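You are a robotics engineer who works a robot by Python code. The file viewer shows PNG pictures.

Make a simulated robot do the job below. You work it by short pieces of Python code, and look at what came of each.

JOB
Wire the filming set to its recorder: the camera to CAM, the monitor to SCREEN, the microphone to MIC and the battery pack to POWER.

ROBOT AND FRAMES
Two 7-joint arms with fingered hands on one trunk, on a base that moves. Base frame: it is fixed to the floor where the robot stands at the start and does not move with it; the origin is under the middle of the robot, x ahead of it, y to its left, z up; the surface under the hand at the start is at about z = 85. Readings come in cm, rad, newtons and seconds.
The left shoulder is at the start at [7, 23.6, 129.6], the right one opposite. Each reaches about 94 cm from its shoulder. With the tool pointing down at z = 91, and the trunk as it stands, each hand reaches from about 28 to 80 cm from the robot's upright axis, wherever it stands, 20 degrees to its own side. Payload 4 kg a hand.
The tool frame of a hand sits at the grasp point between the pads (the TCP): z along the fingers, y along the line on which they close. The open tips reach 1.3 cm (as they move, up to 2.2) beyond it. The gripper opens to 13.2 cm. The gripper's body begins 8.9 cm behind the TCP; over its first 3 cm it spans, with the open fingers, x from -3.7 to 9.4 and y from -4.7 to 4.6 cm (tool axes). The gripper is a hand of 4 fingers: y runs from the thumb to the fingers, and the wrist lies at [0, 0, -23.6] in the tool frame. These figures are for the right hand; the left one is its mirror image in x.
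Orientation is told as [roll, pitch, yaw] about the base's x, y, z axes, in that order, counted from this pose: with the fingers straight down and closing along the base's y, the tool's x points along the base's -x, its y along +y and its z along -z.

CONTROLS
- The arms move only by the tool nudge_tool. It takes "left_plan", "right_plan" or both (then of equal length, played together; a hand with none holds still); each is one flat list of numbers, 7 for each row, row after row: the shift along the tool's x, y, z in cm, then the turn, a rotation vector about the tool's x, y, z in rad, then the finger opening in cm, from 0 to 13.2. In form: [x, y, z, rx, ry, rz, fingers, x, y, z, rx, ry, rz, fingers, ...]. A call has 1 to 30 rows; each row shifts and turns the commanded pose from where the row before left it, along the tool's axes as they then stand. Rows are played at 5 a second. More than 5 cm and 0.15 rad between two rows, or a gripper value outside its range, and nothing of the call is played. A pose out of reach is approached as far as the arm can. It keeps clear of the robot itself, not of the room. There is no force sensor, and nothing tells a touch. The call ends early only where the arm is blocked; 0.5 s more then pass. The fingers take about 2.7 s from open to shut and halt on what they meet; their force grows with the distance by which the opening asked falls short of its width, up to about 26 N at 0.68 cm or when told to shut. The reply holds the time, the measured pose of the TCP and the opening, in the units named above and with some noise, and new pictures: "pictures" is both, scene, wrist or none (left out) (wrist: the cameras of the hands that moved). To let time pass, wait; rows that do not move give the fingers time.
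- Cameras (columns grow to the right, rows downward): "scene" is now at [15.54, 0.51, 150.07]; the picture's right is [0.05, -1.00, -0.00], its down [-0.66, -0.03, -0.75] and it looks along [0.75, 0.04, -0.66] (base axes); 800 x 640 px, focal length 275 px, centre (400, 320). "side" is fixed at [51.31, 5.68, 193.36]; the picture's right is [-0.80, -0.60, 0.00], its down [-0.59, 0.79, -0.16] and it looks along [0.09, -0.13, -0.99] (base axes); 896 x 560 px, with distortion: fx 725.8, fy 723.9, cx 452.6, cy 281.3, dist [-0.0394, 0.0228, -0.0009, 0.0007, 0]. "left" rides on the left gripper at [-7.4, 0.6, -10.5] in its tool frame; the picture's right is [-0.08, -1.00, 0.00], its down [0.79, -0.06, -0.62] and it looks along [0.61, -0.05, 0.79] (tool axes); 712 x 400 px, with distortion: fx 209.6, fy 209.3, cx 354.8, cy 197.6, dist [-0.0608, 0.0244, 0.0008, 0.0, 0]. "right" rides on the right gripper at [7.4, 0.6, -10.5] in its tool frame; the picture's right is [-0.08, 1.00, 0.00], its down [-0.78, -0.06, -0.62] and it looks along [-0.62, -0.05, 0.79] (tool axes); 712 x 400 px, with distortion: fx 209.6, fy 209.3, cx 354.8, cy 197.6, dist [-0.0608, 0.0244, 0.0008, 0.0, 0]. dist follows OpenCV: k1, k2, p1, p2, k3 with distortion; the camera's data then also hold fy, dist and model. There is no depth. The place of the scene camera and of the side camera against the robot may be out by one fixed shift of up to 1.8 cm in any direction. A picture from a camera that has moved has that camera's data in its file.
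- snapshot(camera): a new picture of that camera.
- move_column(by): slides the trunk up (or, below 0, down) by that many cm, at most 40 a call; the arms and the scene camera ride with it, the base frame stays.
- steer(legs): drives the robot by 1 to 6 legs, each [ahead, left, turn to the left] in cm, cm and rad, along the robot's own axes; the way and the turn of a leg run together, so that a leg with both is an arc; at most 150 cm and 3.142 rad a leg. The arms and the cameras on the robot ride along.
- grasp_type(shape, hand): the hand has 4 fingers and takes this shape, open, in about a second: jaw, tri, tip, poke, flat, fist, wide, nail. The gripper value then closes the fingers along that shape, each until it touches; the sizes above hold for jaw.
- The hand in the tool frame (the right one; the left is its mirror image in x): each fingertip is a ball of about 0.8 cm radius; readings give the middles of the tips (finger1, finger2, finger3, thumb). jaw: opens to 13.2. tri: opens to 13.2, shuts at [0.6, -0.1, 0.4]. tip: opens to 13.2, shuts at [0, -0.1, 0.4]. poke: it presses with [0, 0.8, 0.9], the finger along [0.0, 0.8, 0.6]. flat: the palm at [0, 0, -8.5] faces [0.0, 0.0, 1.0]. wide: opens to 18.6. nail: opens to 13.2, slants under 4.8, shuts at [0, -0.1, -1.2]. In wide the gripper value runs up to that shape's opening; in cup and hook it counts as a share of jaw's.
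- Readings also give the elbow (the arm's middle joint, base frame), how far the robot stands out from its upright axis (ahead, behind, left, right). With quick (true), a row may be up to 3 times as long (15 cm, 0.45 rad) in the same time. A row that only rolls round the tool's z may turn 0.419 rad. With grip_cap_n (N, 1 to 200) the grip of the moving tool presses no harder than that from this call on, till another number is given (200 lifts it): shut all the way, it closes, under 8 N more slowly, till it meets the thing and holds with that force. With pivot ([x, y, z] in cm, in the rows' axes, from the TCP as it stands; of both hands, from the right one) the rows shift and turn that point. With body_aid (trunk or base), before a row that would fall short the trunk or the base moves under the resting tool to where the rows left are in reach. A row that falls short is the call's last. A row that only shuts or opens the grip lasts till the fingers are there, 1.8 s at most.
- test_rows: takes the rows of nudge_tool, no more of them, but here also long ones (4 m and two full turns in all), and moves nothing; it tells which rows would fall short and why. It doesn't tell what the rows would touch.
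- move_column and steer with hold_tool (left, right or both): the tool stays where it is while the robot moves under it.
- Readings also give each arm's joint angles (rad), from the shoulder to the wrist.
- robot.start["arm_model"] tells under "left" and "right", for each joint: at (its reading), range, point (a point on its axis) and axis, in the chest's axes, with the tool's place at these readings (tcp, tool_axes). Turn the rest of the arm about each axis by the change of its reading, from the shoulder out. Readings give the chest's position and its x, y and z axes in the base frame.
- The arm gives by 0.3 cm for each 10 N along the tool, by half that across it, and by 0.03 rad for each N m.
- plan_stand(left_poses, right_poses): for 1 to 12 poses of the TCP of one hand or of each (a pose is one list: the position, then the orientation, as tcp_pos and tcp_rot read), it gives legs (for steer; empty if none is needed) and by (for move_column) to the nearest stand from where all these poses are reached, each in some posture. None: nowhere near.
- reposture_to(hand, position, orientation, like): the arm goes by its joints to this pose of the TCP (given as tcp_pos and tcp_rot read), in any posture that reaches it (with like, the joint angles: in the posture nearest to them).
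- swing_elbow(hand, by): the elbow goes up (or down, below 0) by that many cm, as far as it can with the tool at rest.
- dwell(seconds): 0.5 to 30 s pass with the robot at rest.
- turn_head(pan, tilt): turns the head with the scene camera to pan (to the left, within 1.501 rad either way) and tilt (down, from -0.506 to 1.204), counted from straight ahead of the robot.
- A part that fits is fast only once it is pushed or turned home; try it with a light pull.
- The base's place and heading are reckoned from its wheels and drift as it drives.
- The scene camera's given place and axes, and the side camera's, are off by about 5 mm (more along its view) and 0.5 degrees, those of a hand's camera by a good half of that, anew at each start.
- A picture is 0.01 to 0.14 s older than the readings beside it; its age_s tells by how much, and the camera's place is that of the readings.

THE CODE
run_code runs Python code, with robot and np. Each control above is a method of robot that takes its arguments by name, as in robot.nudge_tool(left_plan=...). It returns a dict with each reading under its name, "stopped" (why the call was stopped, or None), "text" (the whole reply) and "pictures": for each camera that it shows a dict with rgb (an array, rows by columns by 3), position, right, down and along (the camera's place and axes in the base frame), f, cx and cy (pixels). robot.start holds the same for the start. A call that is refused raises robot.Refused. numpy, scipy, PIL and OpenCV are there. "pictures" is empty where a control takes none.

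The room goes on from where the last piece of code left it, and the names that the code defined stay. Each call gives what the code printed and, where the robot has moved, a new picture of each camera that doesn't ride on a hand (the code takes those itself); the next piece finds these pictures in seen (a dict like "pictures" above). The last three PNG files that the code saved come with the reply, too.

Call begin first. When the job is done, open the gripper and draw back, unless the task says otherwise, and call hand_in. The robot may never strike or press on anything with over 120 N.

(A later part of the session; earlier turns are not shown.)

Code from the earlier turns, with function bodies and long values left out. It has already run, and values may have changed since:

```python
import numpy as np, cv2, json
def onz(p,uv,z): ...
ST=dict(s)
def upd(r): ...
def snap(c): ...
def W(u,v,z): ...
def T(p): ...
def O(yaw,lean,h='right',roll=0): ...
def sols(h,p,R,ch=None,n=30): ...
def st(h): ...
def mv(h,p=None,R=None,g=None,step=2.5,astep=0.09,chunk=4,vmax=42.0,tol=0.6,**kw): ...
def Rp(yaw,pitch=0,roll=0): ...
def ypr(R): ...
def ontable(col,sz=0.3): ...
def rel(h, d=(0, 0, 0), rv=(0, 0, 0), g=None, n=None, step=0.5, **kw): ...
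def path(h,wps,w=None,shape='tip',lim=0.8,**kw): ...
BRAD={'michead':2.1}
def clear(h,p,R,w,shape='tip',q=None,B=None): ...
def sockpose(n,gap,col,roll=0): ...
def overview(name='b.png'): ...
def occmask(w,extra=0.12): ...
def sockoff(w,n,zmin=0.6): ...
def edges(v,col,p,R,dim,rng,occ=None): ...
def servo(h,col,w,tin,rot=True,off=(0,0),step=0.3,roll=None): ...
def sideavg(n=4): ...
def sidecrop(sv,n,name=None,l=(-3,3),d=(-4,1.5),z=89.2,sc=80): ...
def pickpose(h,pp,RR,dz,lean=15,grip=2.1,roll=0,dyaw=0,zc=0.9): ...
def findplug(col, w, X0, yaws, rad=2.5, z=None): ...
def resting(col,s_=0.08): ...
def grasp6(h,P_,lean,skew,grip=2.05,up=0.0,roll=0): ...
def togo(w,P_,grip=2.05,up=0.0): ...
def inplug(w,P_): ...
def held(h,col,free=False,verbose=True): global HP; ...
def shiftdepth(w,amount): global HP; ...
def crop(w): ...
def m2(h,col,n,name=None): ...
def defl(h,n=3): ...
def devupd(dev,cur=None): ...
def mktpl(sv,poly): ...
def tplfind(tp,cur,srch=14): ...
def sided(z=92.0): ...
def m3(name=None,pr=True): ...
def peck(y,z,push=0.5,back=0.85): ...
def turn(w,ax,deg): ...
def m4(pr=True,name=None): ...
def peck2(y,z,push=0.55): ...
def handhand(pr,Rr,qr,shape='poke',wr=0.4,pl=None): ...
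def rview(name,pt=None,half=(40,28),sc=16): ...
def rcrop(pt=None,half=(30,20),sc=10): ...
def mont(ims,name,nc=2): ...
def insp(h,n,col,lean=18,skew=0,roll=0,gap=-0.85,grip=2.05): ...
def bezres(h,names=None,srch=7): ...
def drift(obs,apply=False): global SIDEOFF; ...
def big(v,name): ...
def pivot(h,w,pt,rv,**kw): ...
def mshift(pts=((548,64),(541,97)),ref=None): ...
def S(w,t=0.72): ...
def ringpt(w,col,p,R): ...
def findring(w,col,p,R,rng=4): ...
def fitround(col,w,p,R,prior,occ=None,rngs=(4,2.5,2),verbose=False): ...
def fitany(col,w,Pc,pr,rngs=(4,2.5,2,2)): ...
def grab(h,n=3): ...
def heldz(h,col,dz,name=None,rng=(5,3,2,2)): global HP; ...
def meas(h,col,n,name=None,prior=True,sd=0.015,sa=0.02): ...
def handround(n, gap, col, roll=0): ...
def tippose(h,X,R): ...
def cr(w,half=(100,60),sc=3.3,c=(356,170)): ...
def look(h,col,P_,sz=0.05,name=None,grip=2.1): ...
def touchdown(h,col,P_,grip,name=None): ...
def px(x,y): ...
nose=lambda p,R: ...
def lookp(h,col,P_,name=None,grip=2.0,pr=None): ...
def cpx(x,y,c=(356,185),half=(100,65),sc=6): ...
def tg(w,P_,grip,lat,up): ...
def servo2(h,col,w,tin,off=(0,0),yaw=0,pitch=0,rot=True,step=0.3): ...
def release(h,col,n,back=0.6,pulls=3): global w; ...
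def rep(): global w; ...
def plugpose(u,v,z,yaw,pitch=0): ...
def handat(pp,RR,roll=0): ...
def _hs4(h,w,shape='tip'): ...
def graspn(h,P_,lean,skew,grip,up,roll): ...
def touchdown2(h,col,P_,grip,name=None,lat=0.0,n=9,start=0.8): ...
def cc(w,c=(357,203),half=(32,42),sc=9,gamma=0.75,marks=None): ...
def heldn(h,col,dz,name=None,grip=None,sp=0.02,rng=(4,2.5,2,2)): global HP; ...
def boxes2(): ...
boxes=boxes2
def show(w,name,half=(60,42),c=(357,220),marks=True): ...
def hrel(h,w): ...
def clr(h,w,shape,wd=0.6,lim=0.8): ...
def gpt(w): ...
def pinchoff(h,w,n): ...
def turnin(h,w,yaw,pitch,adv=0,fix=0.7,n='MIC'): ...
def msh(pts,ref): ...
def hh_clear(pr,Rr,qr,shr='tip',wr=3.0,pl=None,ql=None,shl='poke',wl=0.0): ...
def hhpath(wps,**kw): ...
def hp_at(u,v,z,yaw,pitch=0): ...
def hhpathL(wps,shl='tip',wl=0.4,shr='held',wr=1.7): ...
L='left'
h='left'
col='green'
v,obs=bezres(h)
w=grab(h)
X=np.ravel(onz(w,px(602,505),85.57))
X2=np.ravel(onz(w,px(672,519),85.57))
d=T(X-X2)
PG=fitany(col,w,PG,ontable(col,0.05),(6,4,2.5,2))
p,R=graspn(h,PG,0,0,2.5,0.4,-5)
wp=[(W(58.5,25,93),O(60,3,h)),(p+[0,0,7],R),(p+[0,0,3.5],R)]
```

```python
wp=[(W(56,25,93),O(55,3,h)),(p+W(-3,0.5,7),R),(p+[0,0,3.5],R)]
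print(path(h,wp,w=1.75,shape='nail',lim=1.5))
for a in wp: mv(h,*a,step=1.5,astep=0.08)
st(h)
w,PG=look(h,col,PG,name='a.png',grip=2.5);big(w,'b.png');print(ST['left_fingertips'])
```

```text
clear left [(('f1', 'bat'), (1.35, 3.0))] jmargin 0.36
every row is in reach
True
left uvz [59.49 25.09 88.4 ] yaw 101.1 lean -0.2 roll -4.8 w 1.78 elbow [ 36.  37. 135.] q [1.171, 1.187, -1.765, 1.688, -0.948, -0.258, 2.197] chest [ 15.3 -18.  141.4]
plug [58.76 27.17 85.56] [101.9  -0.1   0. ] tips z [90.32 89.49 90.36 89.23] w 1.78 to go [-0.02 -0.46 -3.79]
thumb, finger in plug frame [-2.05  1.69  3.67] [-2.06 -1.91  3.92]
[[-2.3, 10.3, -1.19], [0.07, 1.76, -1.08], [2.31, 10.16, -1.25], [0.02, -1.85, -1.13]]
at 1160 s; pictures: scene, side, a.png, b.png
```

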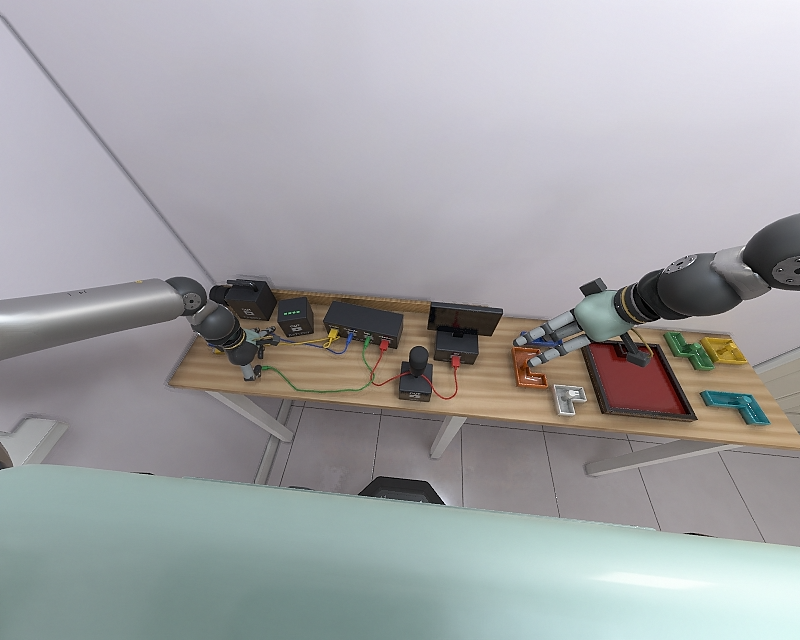

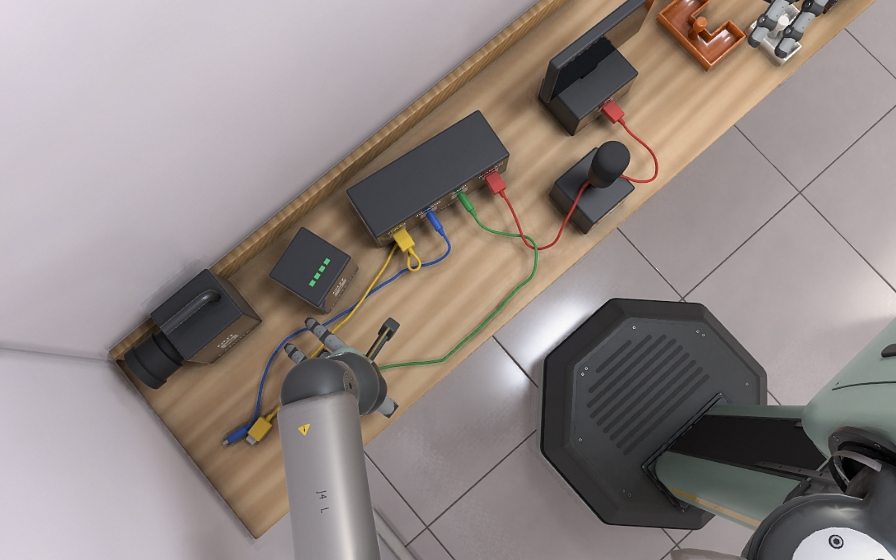

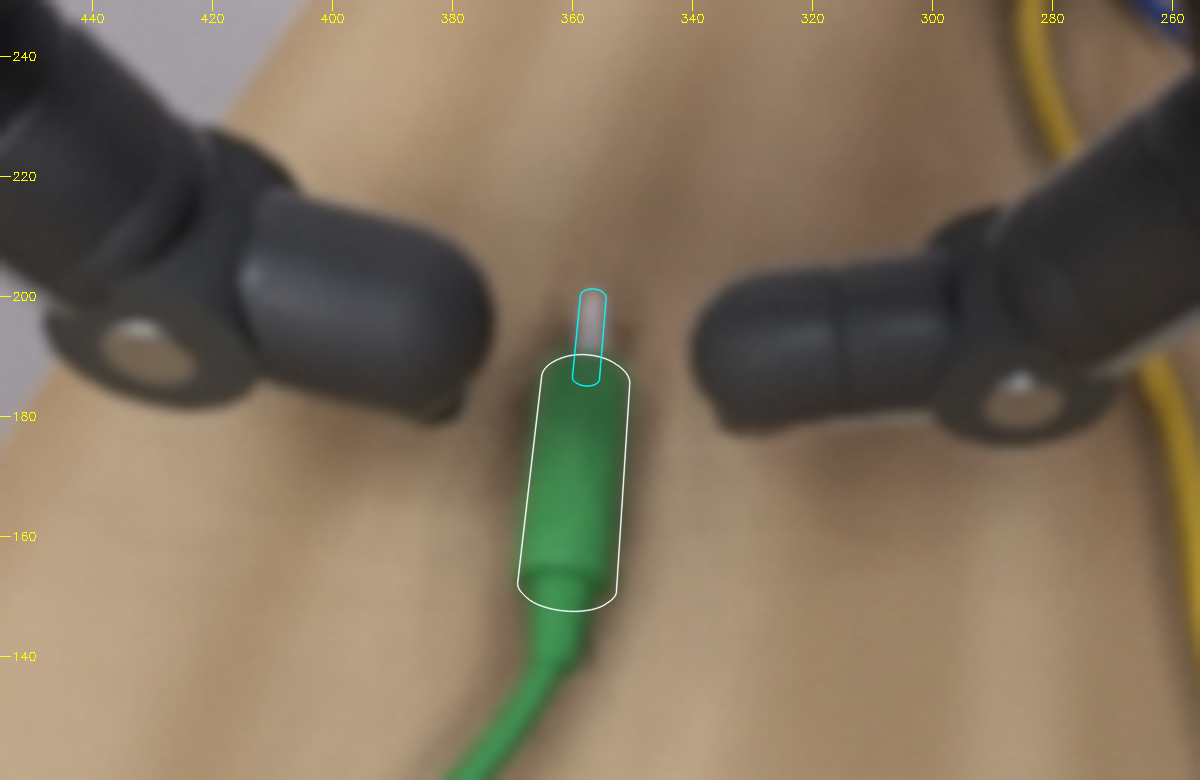

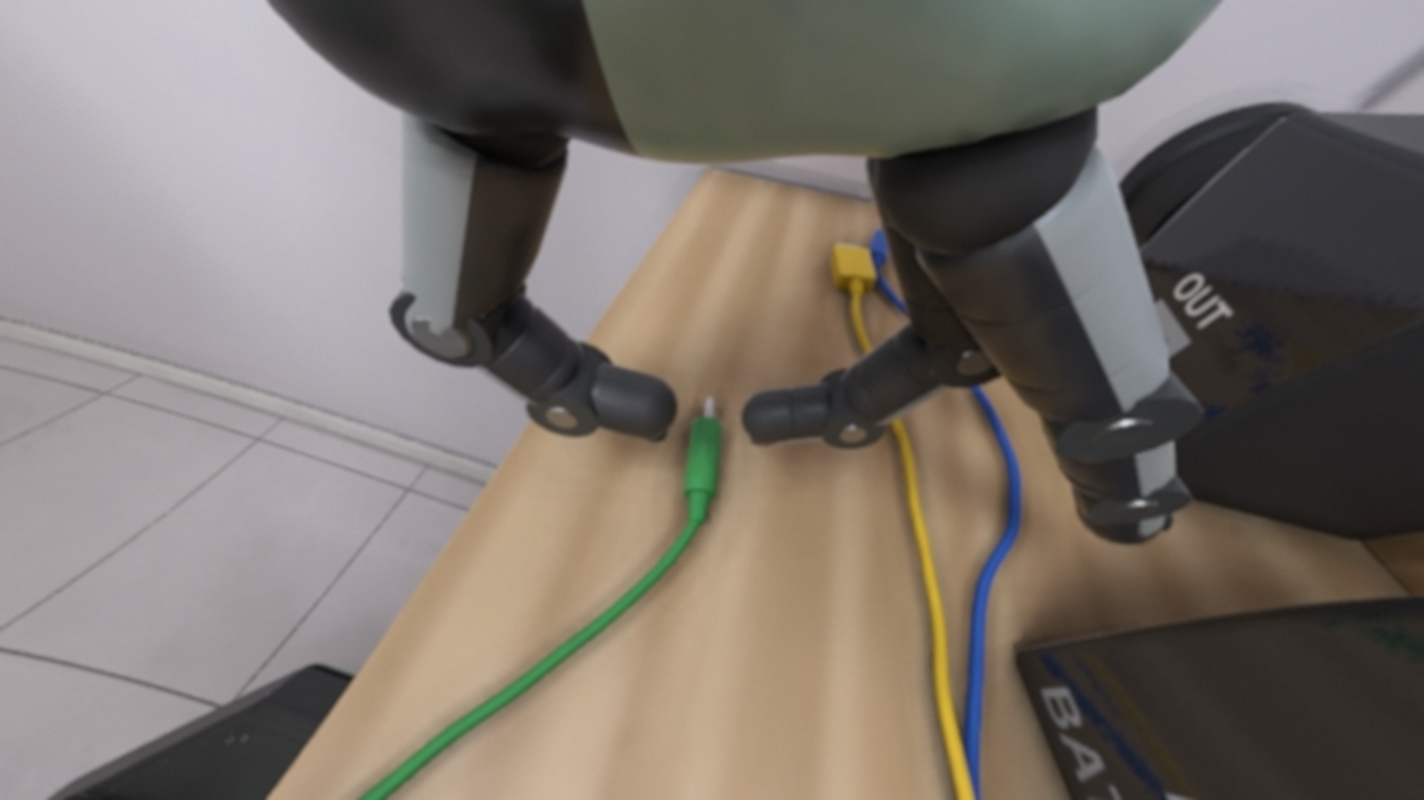

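```python
w,PG=touchdown2(h,col,PG,2.45,'a.png',lat=0.0);print(ST['left_fingertips'],clr(h,w,'nail',1.75,1.5))
```

```text
plug [58.76 27.12 85.61] [102.   -1.3   0. ] tips z [90.33 89.5  90.37 89.24] w 1.78 to go [-0.02 -0.46 -3.7 ]
thumb, finger in plug frame [-2.08  1.69  3.59] [-2.09 -1.91  3.84]
plug [58.71 27.21 85.61] [101.3   0.7  -0. ] tips z [88.03 87.2  88.07 86.95] w 1.78 to go [-0.03  0.1  -1.5 ]
thumb, finger in plug frame [-2.56  1.79  1.37] [-2.52 -1.81  1.63]
85.34(0.00) [86.62 86.37] 85.17(-0.04) [86.45 86.2 ] 85.10(0.04) [86.34 86.09] 84.85(-0.07) [86.02 85.77] 84.77(-0.01) [86.04 85.9 ] 84.74(0.09) [86.   85.86] 84.78(0.28) [86.04 85.9 ] 
plug [58.8  27.29 85.61] [100.5   0.7   0. ] tips z [86.85 86.05 86.89 85.91] w 1.8 to go [-0.1   0.11 -0.4 ]
thumb, finger in plug frame [-2.62  1.72  0.34] [-2.53 -1.87  0.47]
[[-2.3, 10.3, -1.19], [0.07, 1.76, -1.08], [2.31, 10.16, -1.25], [0.02, -1.83, -1.23]] {('f1', 'bat'): 1.08, ('f2tip', 'table'): 0.27, ('f2', 'table'): 0.97, ('thtip', 'table'): 0.06, ('th', 'table'): 0.24, ('f1', 'table'): 0.95, ('f3', 'table'): 0.95}
at 1170 s; pictures: scene, side, a.png
```

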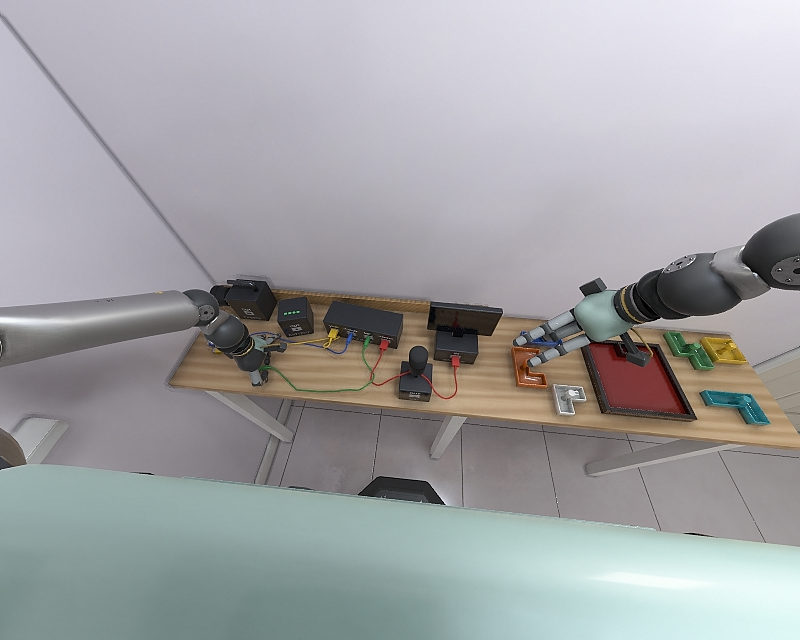

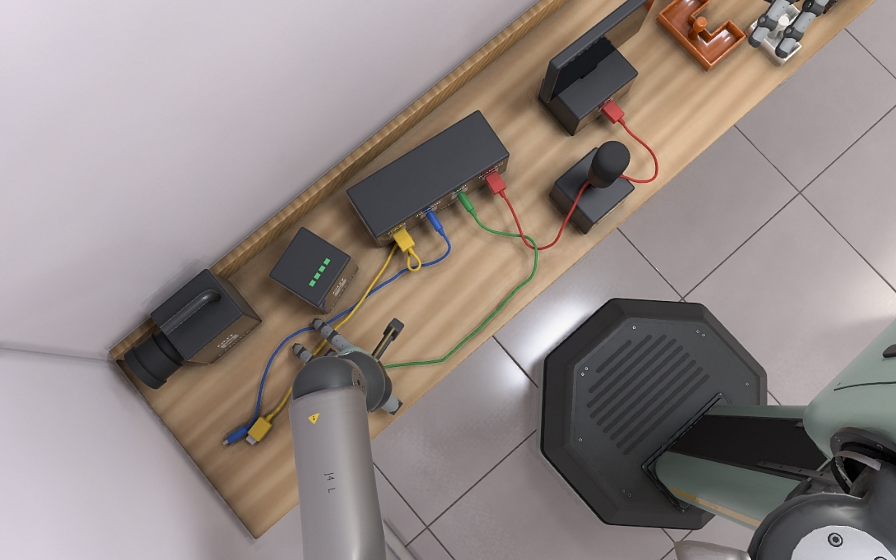

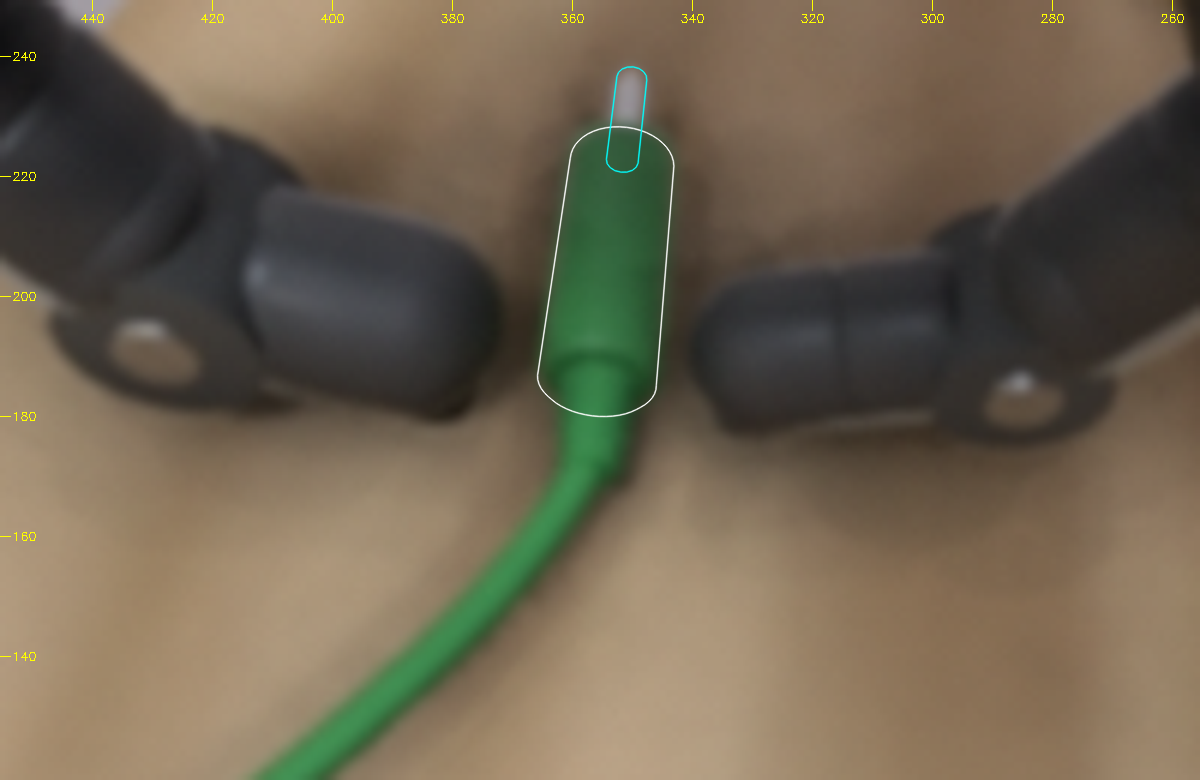

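```python
rel(h,PG[1][:,0]*0.15+[0,0,0.08])
rel(h,(0,0,0),g=0.0,n=1,grip_cap_n=5);rel(h,(0,0,0),n=2)
rel(h,(0,0,1.3),step=0.5)
w=heldn(h,col,0.42,'a.png',grip=2.4);print(ST['left_fingertips'])
rel(h,(0,0,0),n=3,grip_cap_n=16)
rel(h,W(-1,0,2.5),step=0.7)
w=heldn(h,col,0.5,'b.png');big(w,'c.png');print(ST['left_fingertips'])
```

```text
plug [58.56 27.42 86.52] [99.2  1.9 -4.8] in hand yaw,pitch [-2.1  1.7] w 0.69 thumb, finger in plug frame [-2.6   1.03  0.53] [-2.5  -1.34  0.3 ]
[[-2.33, 8.13, 0.1], [0.03, 0.95, -1.07], [2.3, 8.24, 0.1], [0.01, -1.42, -1.3]]
plug [57.55 27.42 89.04] [99.9  2.3 -4.8] in hand yaw,pitch [-1.4  2.3] w 0.41 thumb, finger in plug frame [-2.54  0.87  0.64] [-2.6  -1.3   0.35]
[[-2.27, 7.89, 0.44], [-0.06, 0.92, -1.07], [2.31, 7.73, 0.26], [0.04, -1.25, -1.36]]
at 1177 s; pictures: scene, side, a.png, b.png, c.png
```

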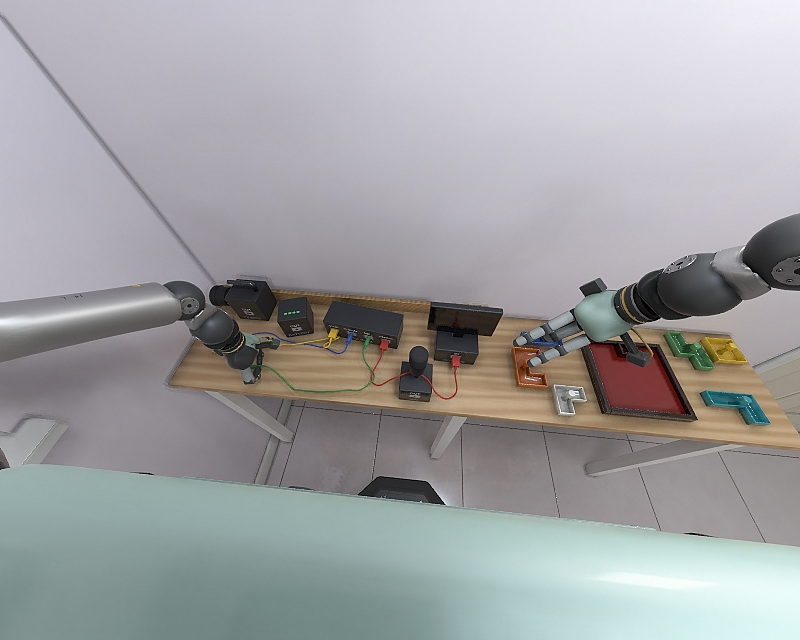

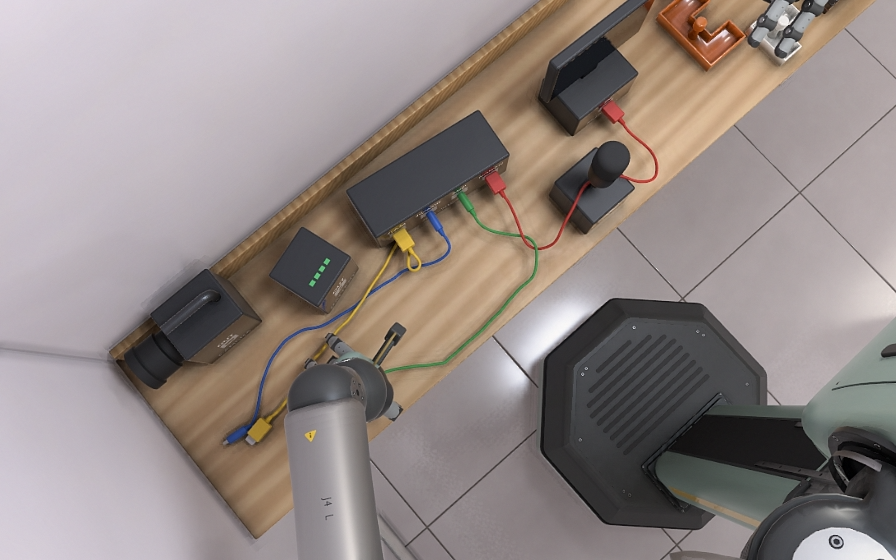

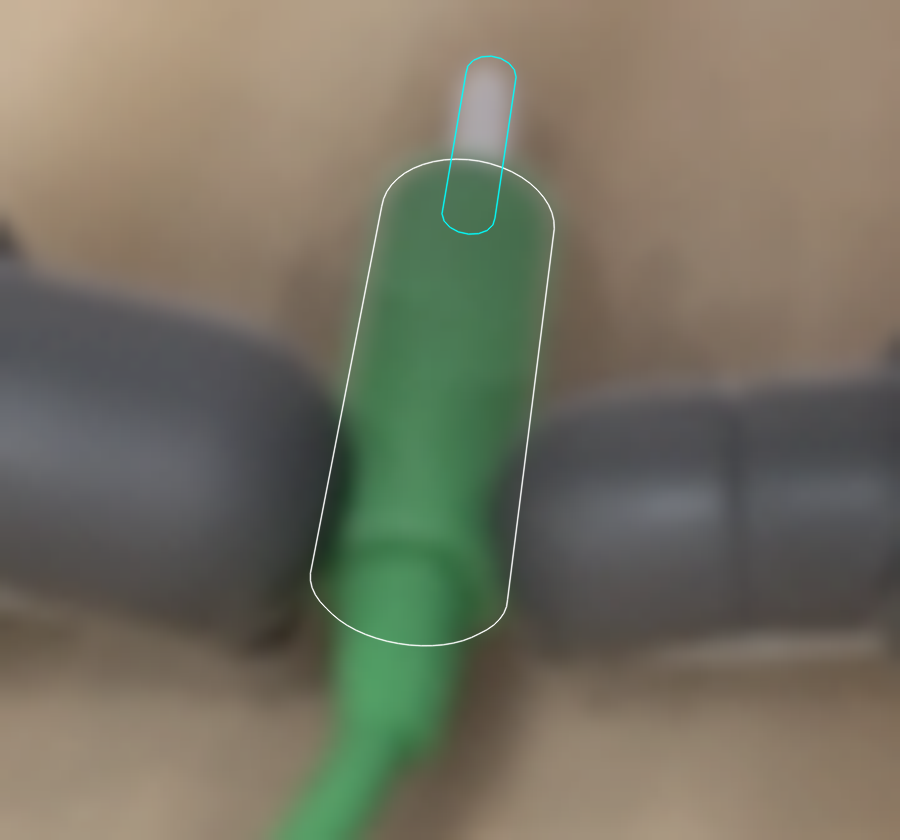

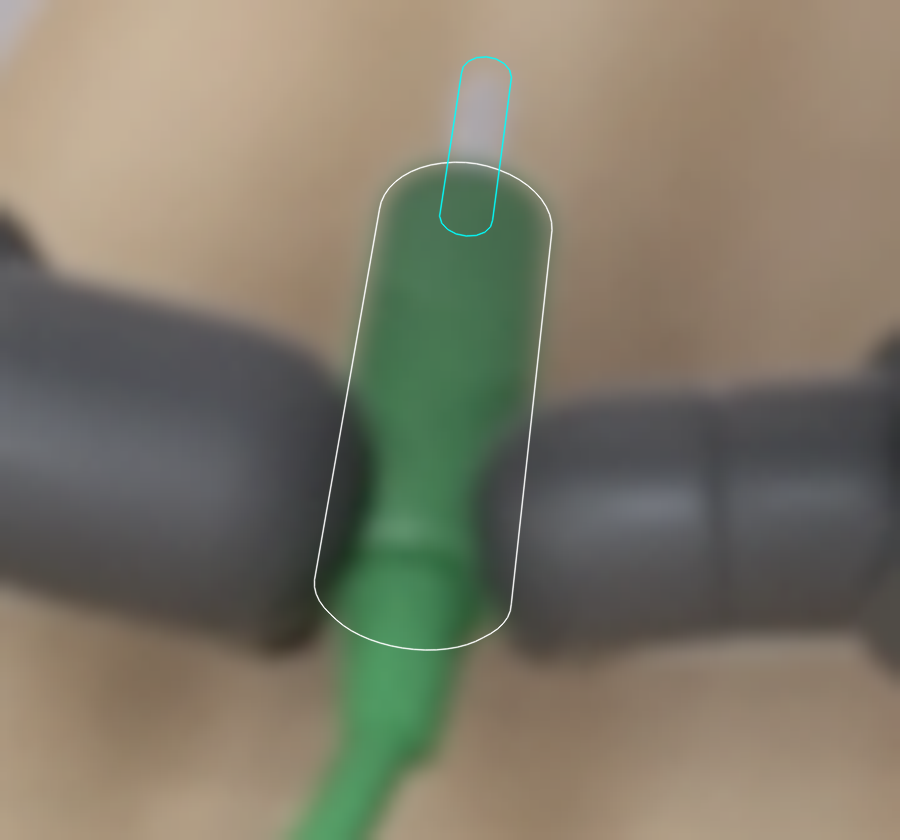

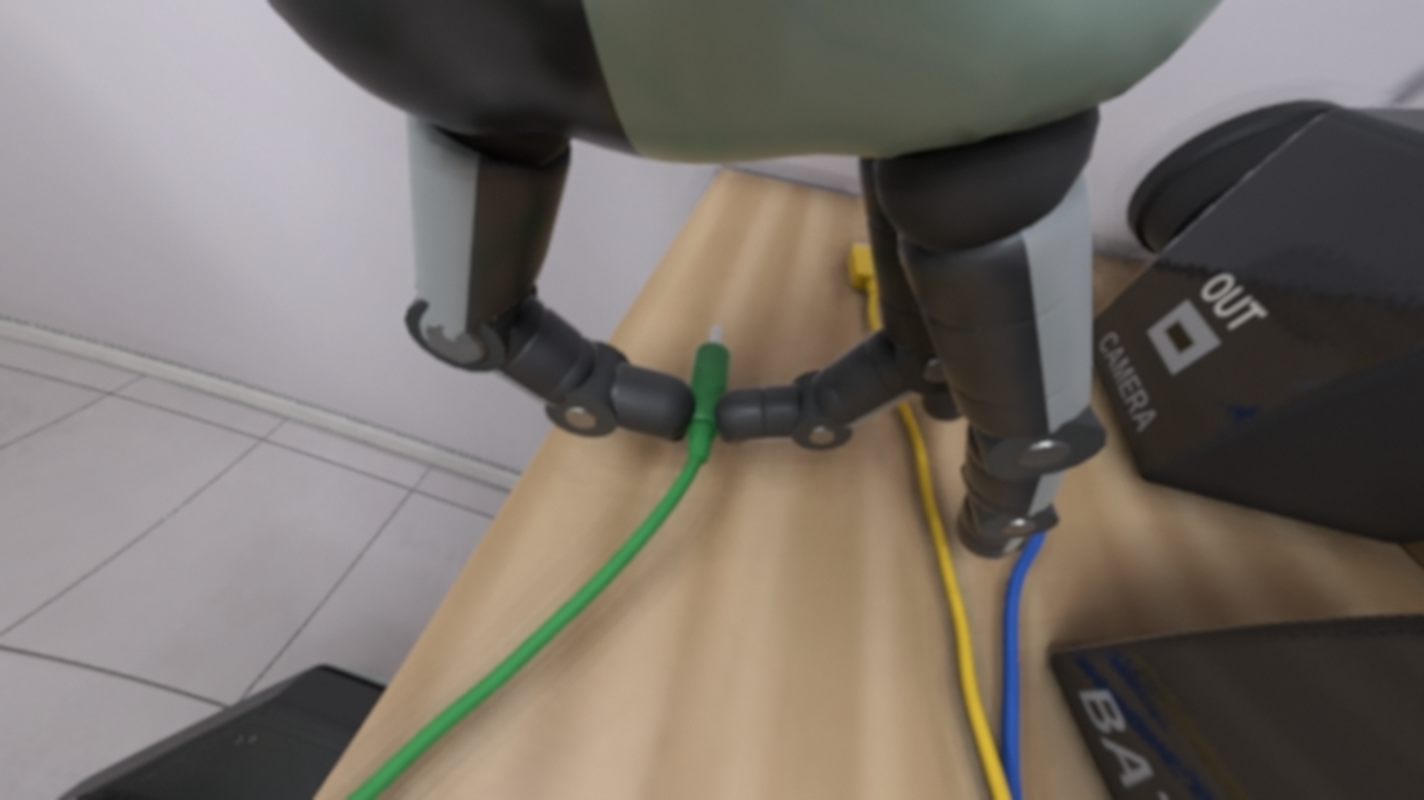

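```python
w=heldn(h,col,0.52,sp=0.012)
print({k:(T(v[0]).round(1),v[2]) for k,v in boxes().items() if k.startswith('mic')},BRAD)
for roll in (-28,-22,-16,-10,0,16,22):
    p,R=handround('MICD',-1.35,col,roll);s=sols(h,p,R,n=6);q=max(s,key=lambda x:x[1]) if s else None
    print(roll,{k:round(float(v),2) for k,v in clear(h,p,R,0.6,'nailheld',q=q[2] if q else None).items() if v<2.0},q and (round(q[0]),round(q[1],2),q[3].round(0)))
```

```text
plug [57.58 27.44 89.01] [99.5  1.8 -4.8] in hand yaw,pitch [-1.8  1.7] w 0.41 thumb, finger in plug frame [-2.56  0.86  0.66] [-2.6  -1.31  0.37]
{'micbase': (array([ 58. , -18.6,  88.6]), array([4.  , 4.25, 3.55])), 'michead': (array([ 57.9, -18.6,  99.8]), array([0.  , 0.  , 3.25])), 'micstem': (array([ 58. , -18.6,  94.5]), array([0.5, 0.5, 2.5]))} {'michead': 2.1, 'blue': 0.57, 'pPOWER': 0.57, 'pMIC': 0.57}
-28 {('f2tip', 'micbase'): 1.51, ('f2', 'micbase'): 1.49, ('thtip', 'micbase'): 1.75, ('th', 'micbase'): 1.7, ('f3', 'micbase'): 1.26, ('palm', 'michead'): 0.61, ('f3', 'michead'): 0.65} (90, np.float64(0.66), array([ 48.,  22., 125.]))
-22 {('f2tip', 'micbase'): 1.51, ('f2', 'micbase'): 1.44, ('thtip', 'micbase'): 1.75, ('th', 'micbase'): 1.7, ('f3', 'micbase'): 1.09, ('palm', 'michead'): 0.24, ('block', 'michead'): 0.91, ('f3', 'michead'): 0.59} (93, np.float64(0.67), array([ 51.,  19., 127.]))
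-16 {('f2tip', 'micbase'): 1.51, ('f2', 'micbase'): 1.42, ('thtip', 'micbase'): 1.75, ('th', 'micbase'): 1.7, ('f3', 'micbase'): 0.93, ('palm', 'michead'): 0.08, ('block', 'michead'): -0.4, ('wrist', 'michead'): 1.28, ('f3', 'michead'): 0.64} (93, np.float64(0.54), array([ 52.,  16., 128.]))
-10 {('f2tip', 'micbase'): 1.51, ('f2', 'micbase'): 1.41, ('thtip', 'micbase'): 1.75, ('th', 'micbase'): 1.7, ('f3', 'micbase'): 0.88, ('palm', 'michead'): 0.08, ('block', 'michead'): -1.7, ('wrist', 'michead'): 0.62, ('f3', 'michead'): 0.92} (93, np.float64(0.43), array([ 53.,  13., 129.]))
0 {('f2tip', 'micbase'): 1.51, ('f2', 'micbase'): 1.49, ('thtip', 'micbase'): 1.75, ('th', 'micbase'): 1.66, ('f3', 'micbase'): 0.87, ('palm', 'michead'): 0.12, ('block', 'michead'): -3.01, ('wrist', 'michead'): 0.25, ('f3', 'michead'): 1.75} (94, np.float64(0.25), array([ 54.,   7., 129.]))
16 {('f2tip', 'micbase'): 1.52, ('f2', 'micbase'): 1.52, ('thtip', 'micbase'): 1.75, ('th', 'micbase'): 1.67, ('f3', 'micbase'): 1.24, ('palm', 'michead'): 0.3, ('block', 'michead'): 0.02, ('wrist', 'michead'): 1.68, ('f1', 'table'): 1.52, ('f3', 'table'): -0.13} (106, np.float64(0.13), array([ 54.,  -3., 132.]))
22 {('f2tip', 'micbase'): 1.51, ('f2', 'micbase'): 1.51, ('thtip', 'micbase'): 1.75, ('th', 'micbase'): 1.7, ('f3', 'micbase'): 1.43, ('palm', 'michead'): 0.57, ('block', 'michead'): 1.32, ('f1', 'table'): 1.38, ('f3', 'table'): -0.96} (111, np.float64(0.09), array([ 53.,  -7., 133.]))
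at 1177 s; pictures: scene, side
```

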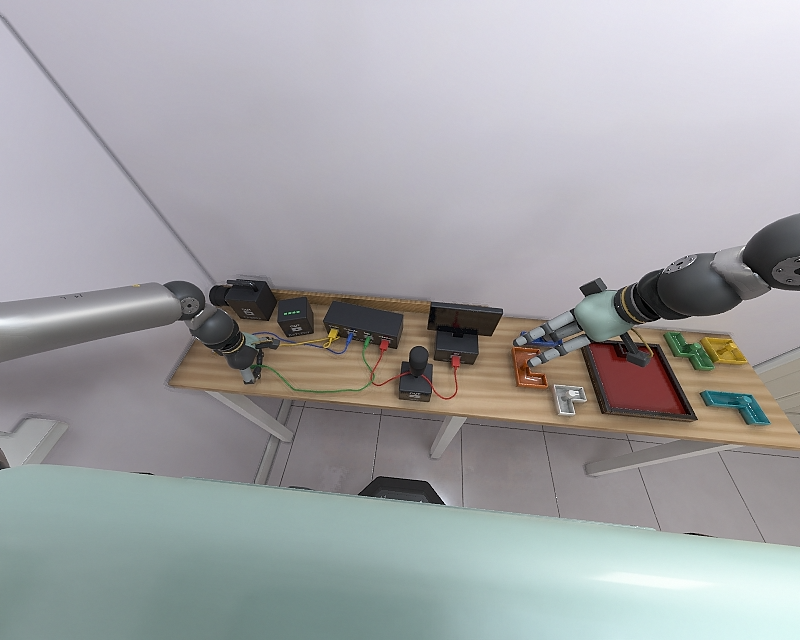

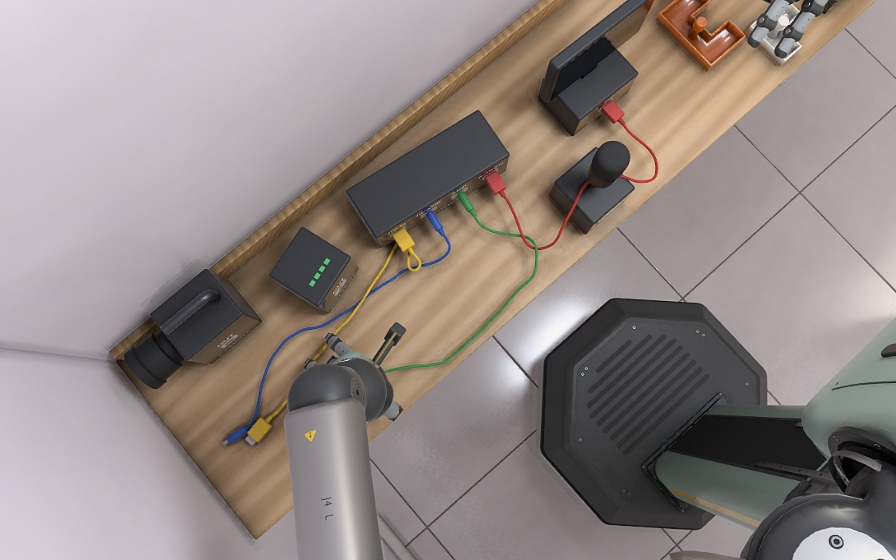

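```python
pp,RR=sockpose('MICD',2.5,col)
wp=[handat(*plugpose(54,25,93,88),-5),handat(*plugpose(51,16,96,60),-8),handat(*plugpose(49,3,96,28),-14),handat(*plugpose(48.5,-11,93,6),-24),handat(pp,RR,-28)]
print(path(h,wp,w=0.6,shape='nailheld',lim=1.5));hhpathL(wp,shl='nailheld',wl=0.6,shr='tip',wr=2.7)
```

```text
clear left [] jmargin 0.18
every row is in reach
True
hand-hand, elbow v [(33.1, 'upper', 'upper', 39), (33.1, 'upper', 'upper', 39), (33.1, 'upper', 'upper', 35), (25.3, 'f3', 'f1', 29), (22.9, 'f3', 'f1', 23)]
at 1177 s; pictures: scene, side
```

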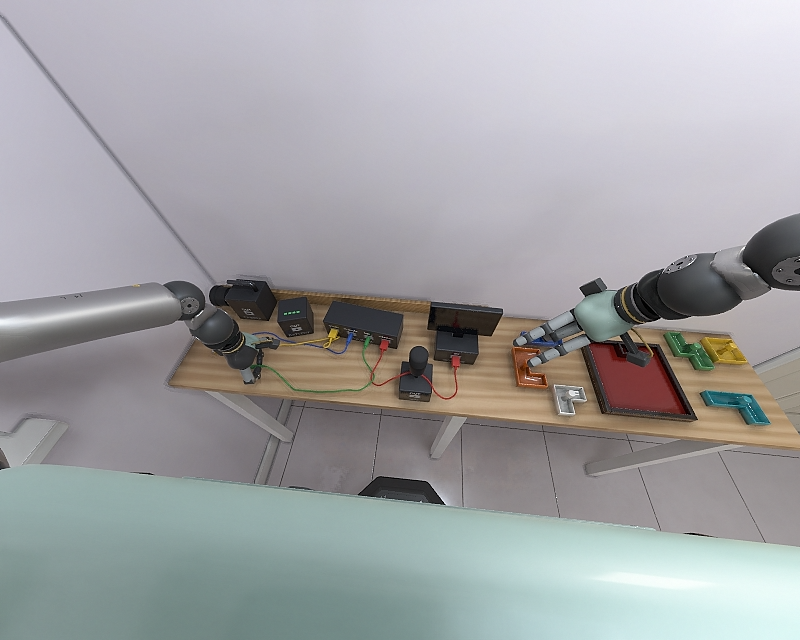

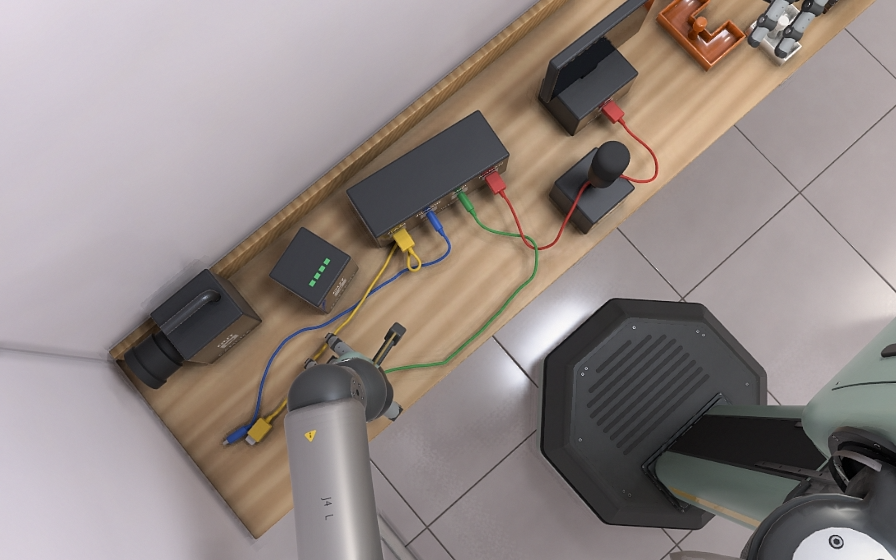

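```python
for i,a in enumerate(wp):
    mv(h,*a,step=1.6,astep=0.07)
    w=heldn(h,col,0.52,sp=0.05)
    g_=(w['P'][0]-(w['tips'][1]+w['tips'][3])/2)@w['P'][1][:,0]
    if g_>2.8 or ST['left_width']<0.15: print('seat changed');break
st(h);big(w,'b.png');show(w,'a.png')
```

```text
plug [53.95 24.98 93.11] [86.8  1.5 -5.4] in hand yaw,pitch [-2.8  2.8] w 0.41 thumb, finger in plug frame [-2.56  0.82  0.66] [-2.57 -1.35  0.38]
plug [51.19 16.11 96.11] [59.9  1.4 -8. ] in hand yaw,pitch [-2.7  3.2] w 0.42 thumb, finger in plug frame [-2.55  0.83  0.66] [-2.56 -1.34  0.38]
plug [48.98  2.93 95.91] [ 27.9   1.8 -13.7] in hand yaw,pitch [-1.9  3.4] w 0.41 thumb, finger in plug frame [-2.53  0.85  0.66] [-2.57 -1.32  0.38]
plug [ 48.63 -11.08  93.02] [  5.5   1.9 -23.8] in hand yaw,pitch [-3.1  3.2] w 0.4 thumb, finger in plug frame [-2.52  0.84  0.66] [-2.52 -1.33  0.38]
plug [ 50.09 -18.44  88.78] [  0.5   4.9 -28.2] in hand yaw,pitch [-3.6  6.5] w 0.4 thumb, finger in plug frame [-2.51  0.81  0.67] [-2.51 -1.36  0.38]
left uvz [ 47.67 -19.21  88.38] yaw 1.9 lean -2.9 roll -28.3 w 0.4 elbow [ 47.  23. 125.] q [1.011, 0.595, -1.813, 1.953, -0.693, -0.401, 1.052] chest [ 15.2 -18.  141.8]
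at 1193 s; pictures: scene, side, b.png, a.png
```

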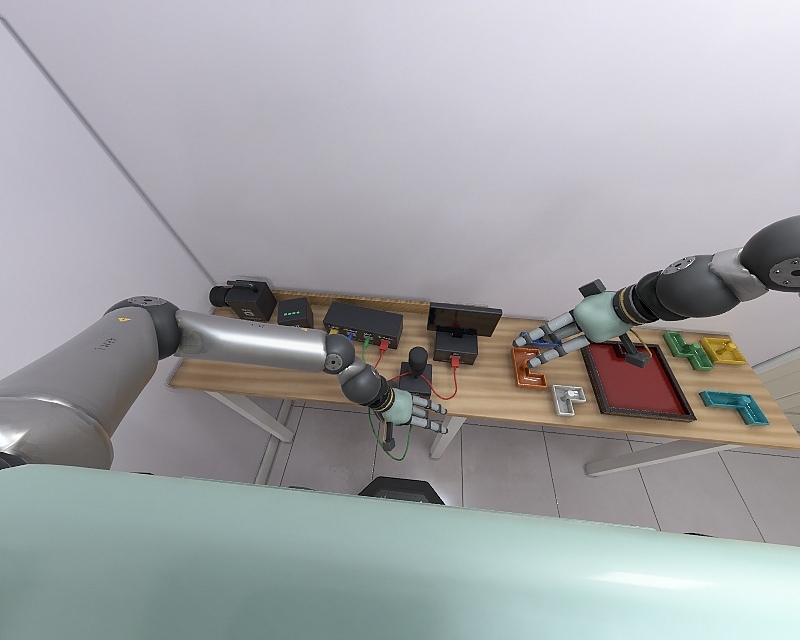

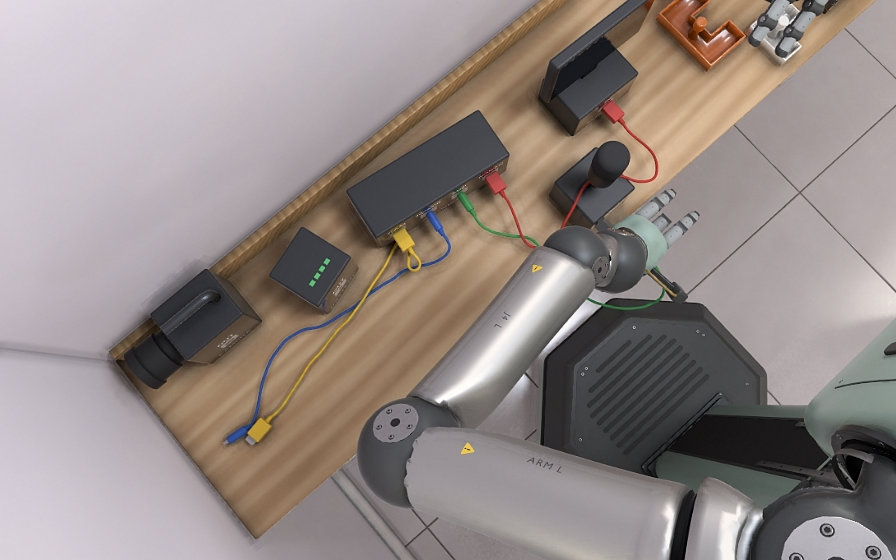

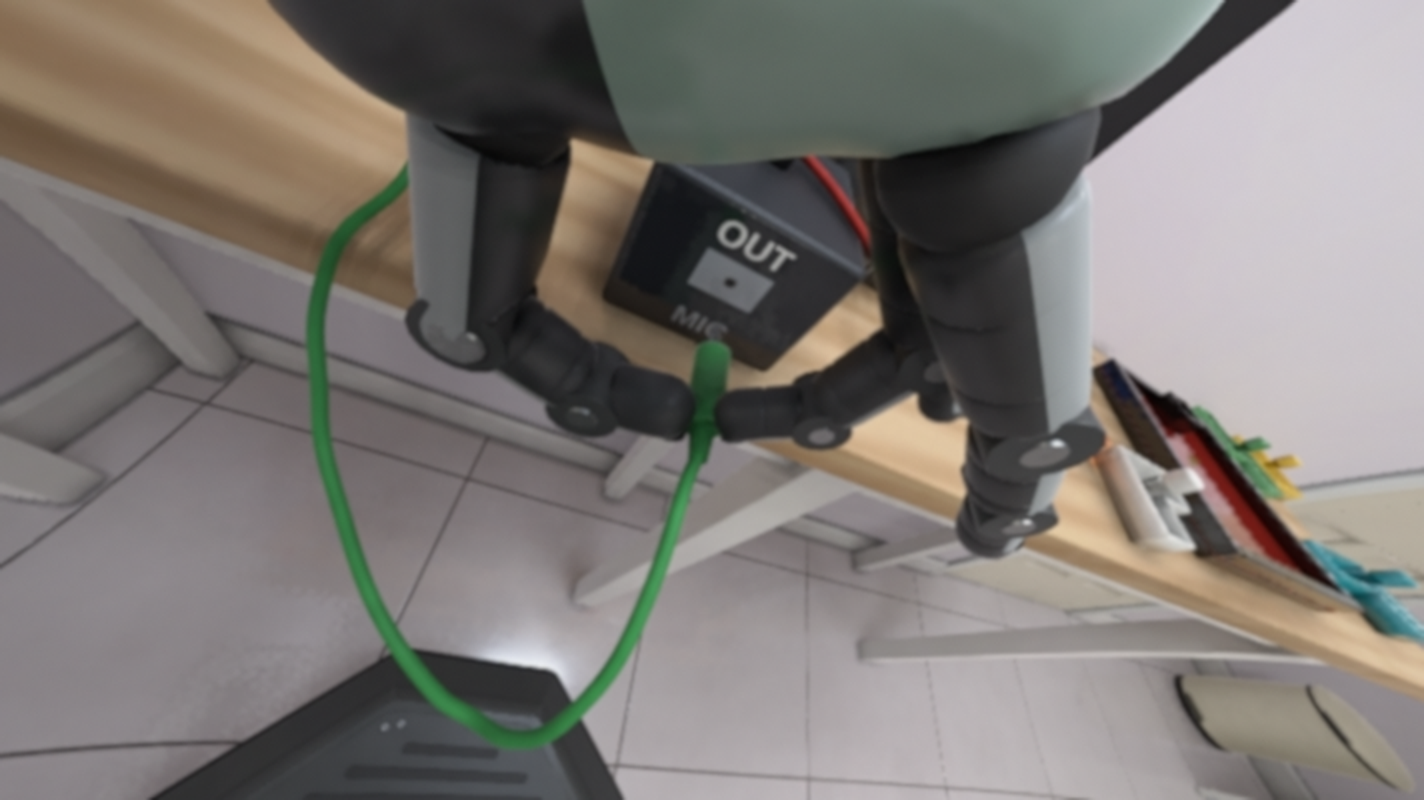

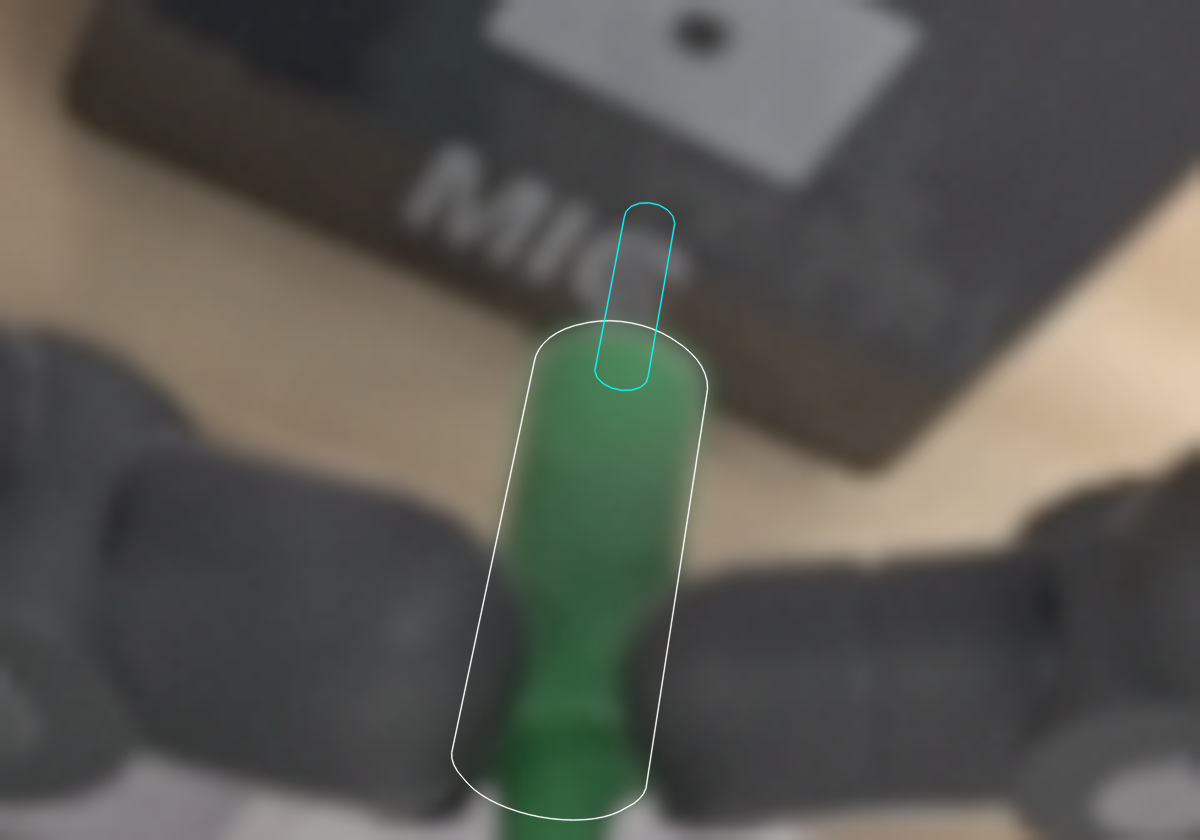

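```python
w=heldn(h,col,0.53,sp=0.018);w=meas(h,col,'MICD');Rs=w['Rs'];print(hrel(h,w))
S4=snap('side');MP=((556,192),(575,160),(612,143))
servo2(h,col,w,-0.9,off=(0,0),yaw=-1,pitch=3)
w=heldn(h,col,0.53,sp=0.018);w=meas(h,col,'MICD');print(hrel(h,w),clr(h,w,'nailheld',lim=2));show(w,'a.png')
servo2(h,col,w,-0.25,off=(0,0),rot=False);w=meas(h,col,'MICD');print(hrel(h,w),clr(h,w,'nailheld',lim=2));show(w,'b.png',marks=False);show(w,'c.png')
```

```text
plug [ 50.07 -18.48  88.73] [ -2.1   4.6 -28. ] in hand yaw,pitch [-5.8  5.1] w 0.4 thumb, finger in plug frame [-2.55  0.73  0.67] [-2.45 -1.44  0.38]
tip [-2.58  0.3   0.3 ] s -2.16 ypr [  0.6   5.3 -28.3] | off [-0.11 -0.33] q 0.99 | in hand [0.04 0.04 0.03] [ 1.9  1.8 -0.1] | tcp in -6.53 w 0.4
[  0.8  -2.6 -28.2]
plug [ 51.76 -18.84  88.6 ] [ -6.6   3.9 -28.1] in hand yaw,pitch [-8.8  5. ] w 0.4 thumb, finger in plug frame [-2.54  0.6   0.67] [-2.33 -1.56  0.38]
tip [-0.89 -0.05  0.27] s -0.58 ypr [ -0.2  14.3 -29.2] | off [-0.14 -0.18] q 0.99 | in hand [0.08 0.03 0.07] [ 0.5 12.  -0.2] | tcp in -4.85 w 0.4
[ -1.   -4.8 -28.3] {('f3', 'micbase'): 1.96}
tip [-0.25 -0.07  0.  ] s -0.25 ypr [  0.   15.3 -29.2] | off [-0.16 -0.  ] q 0.98 | in hand [0.06 0.02 0.05] [ 0.1 13.1 -0.1] | tcp in -4.18 w 0.4
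[ -1.   -4.8 -28.1] {('f3', 'micbase'): 1.45, ('palm', 'michead'): 1.48, ('f3', 'michead'): 1.77}
at 1198 s; pictures: scene, side, a.png, b.png, c.png
```

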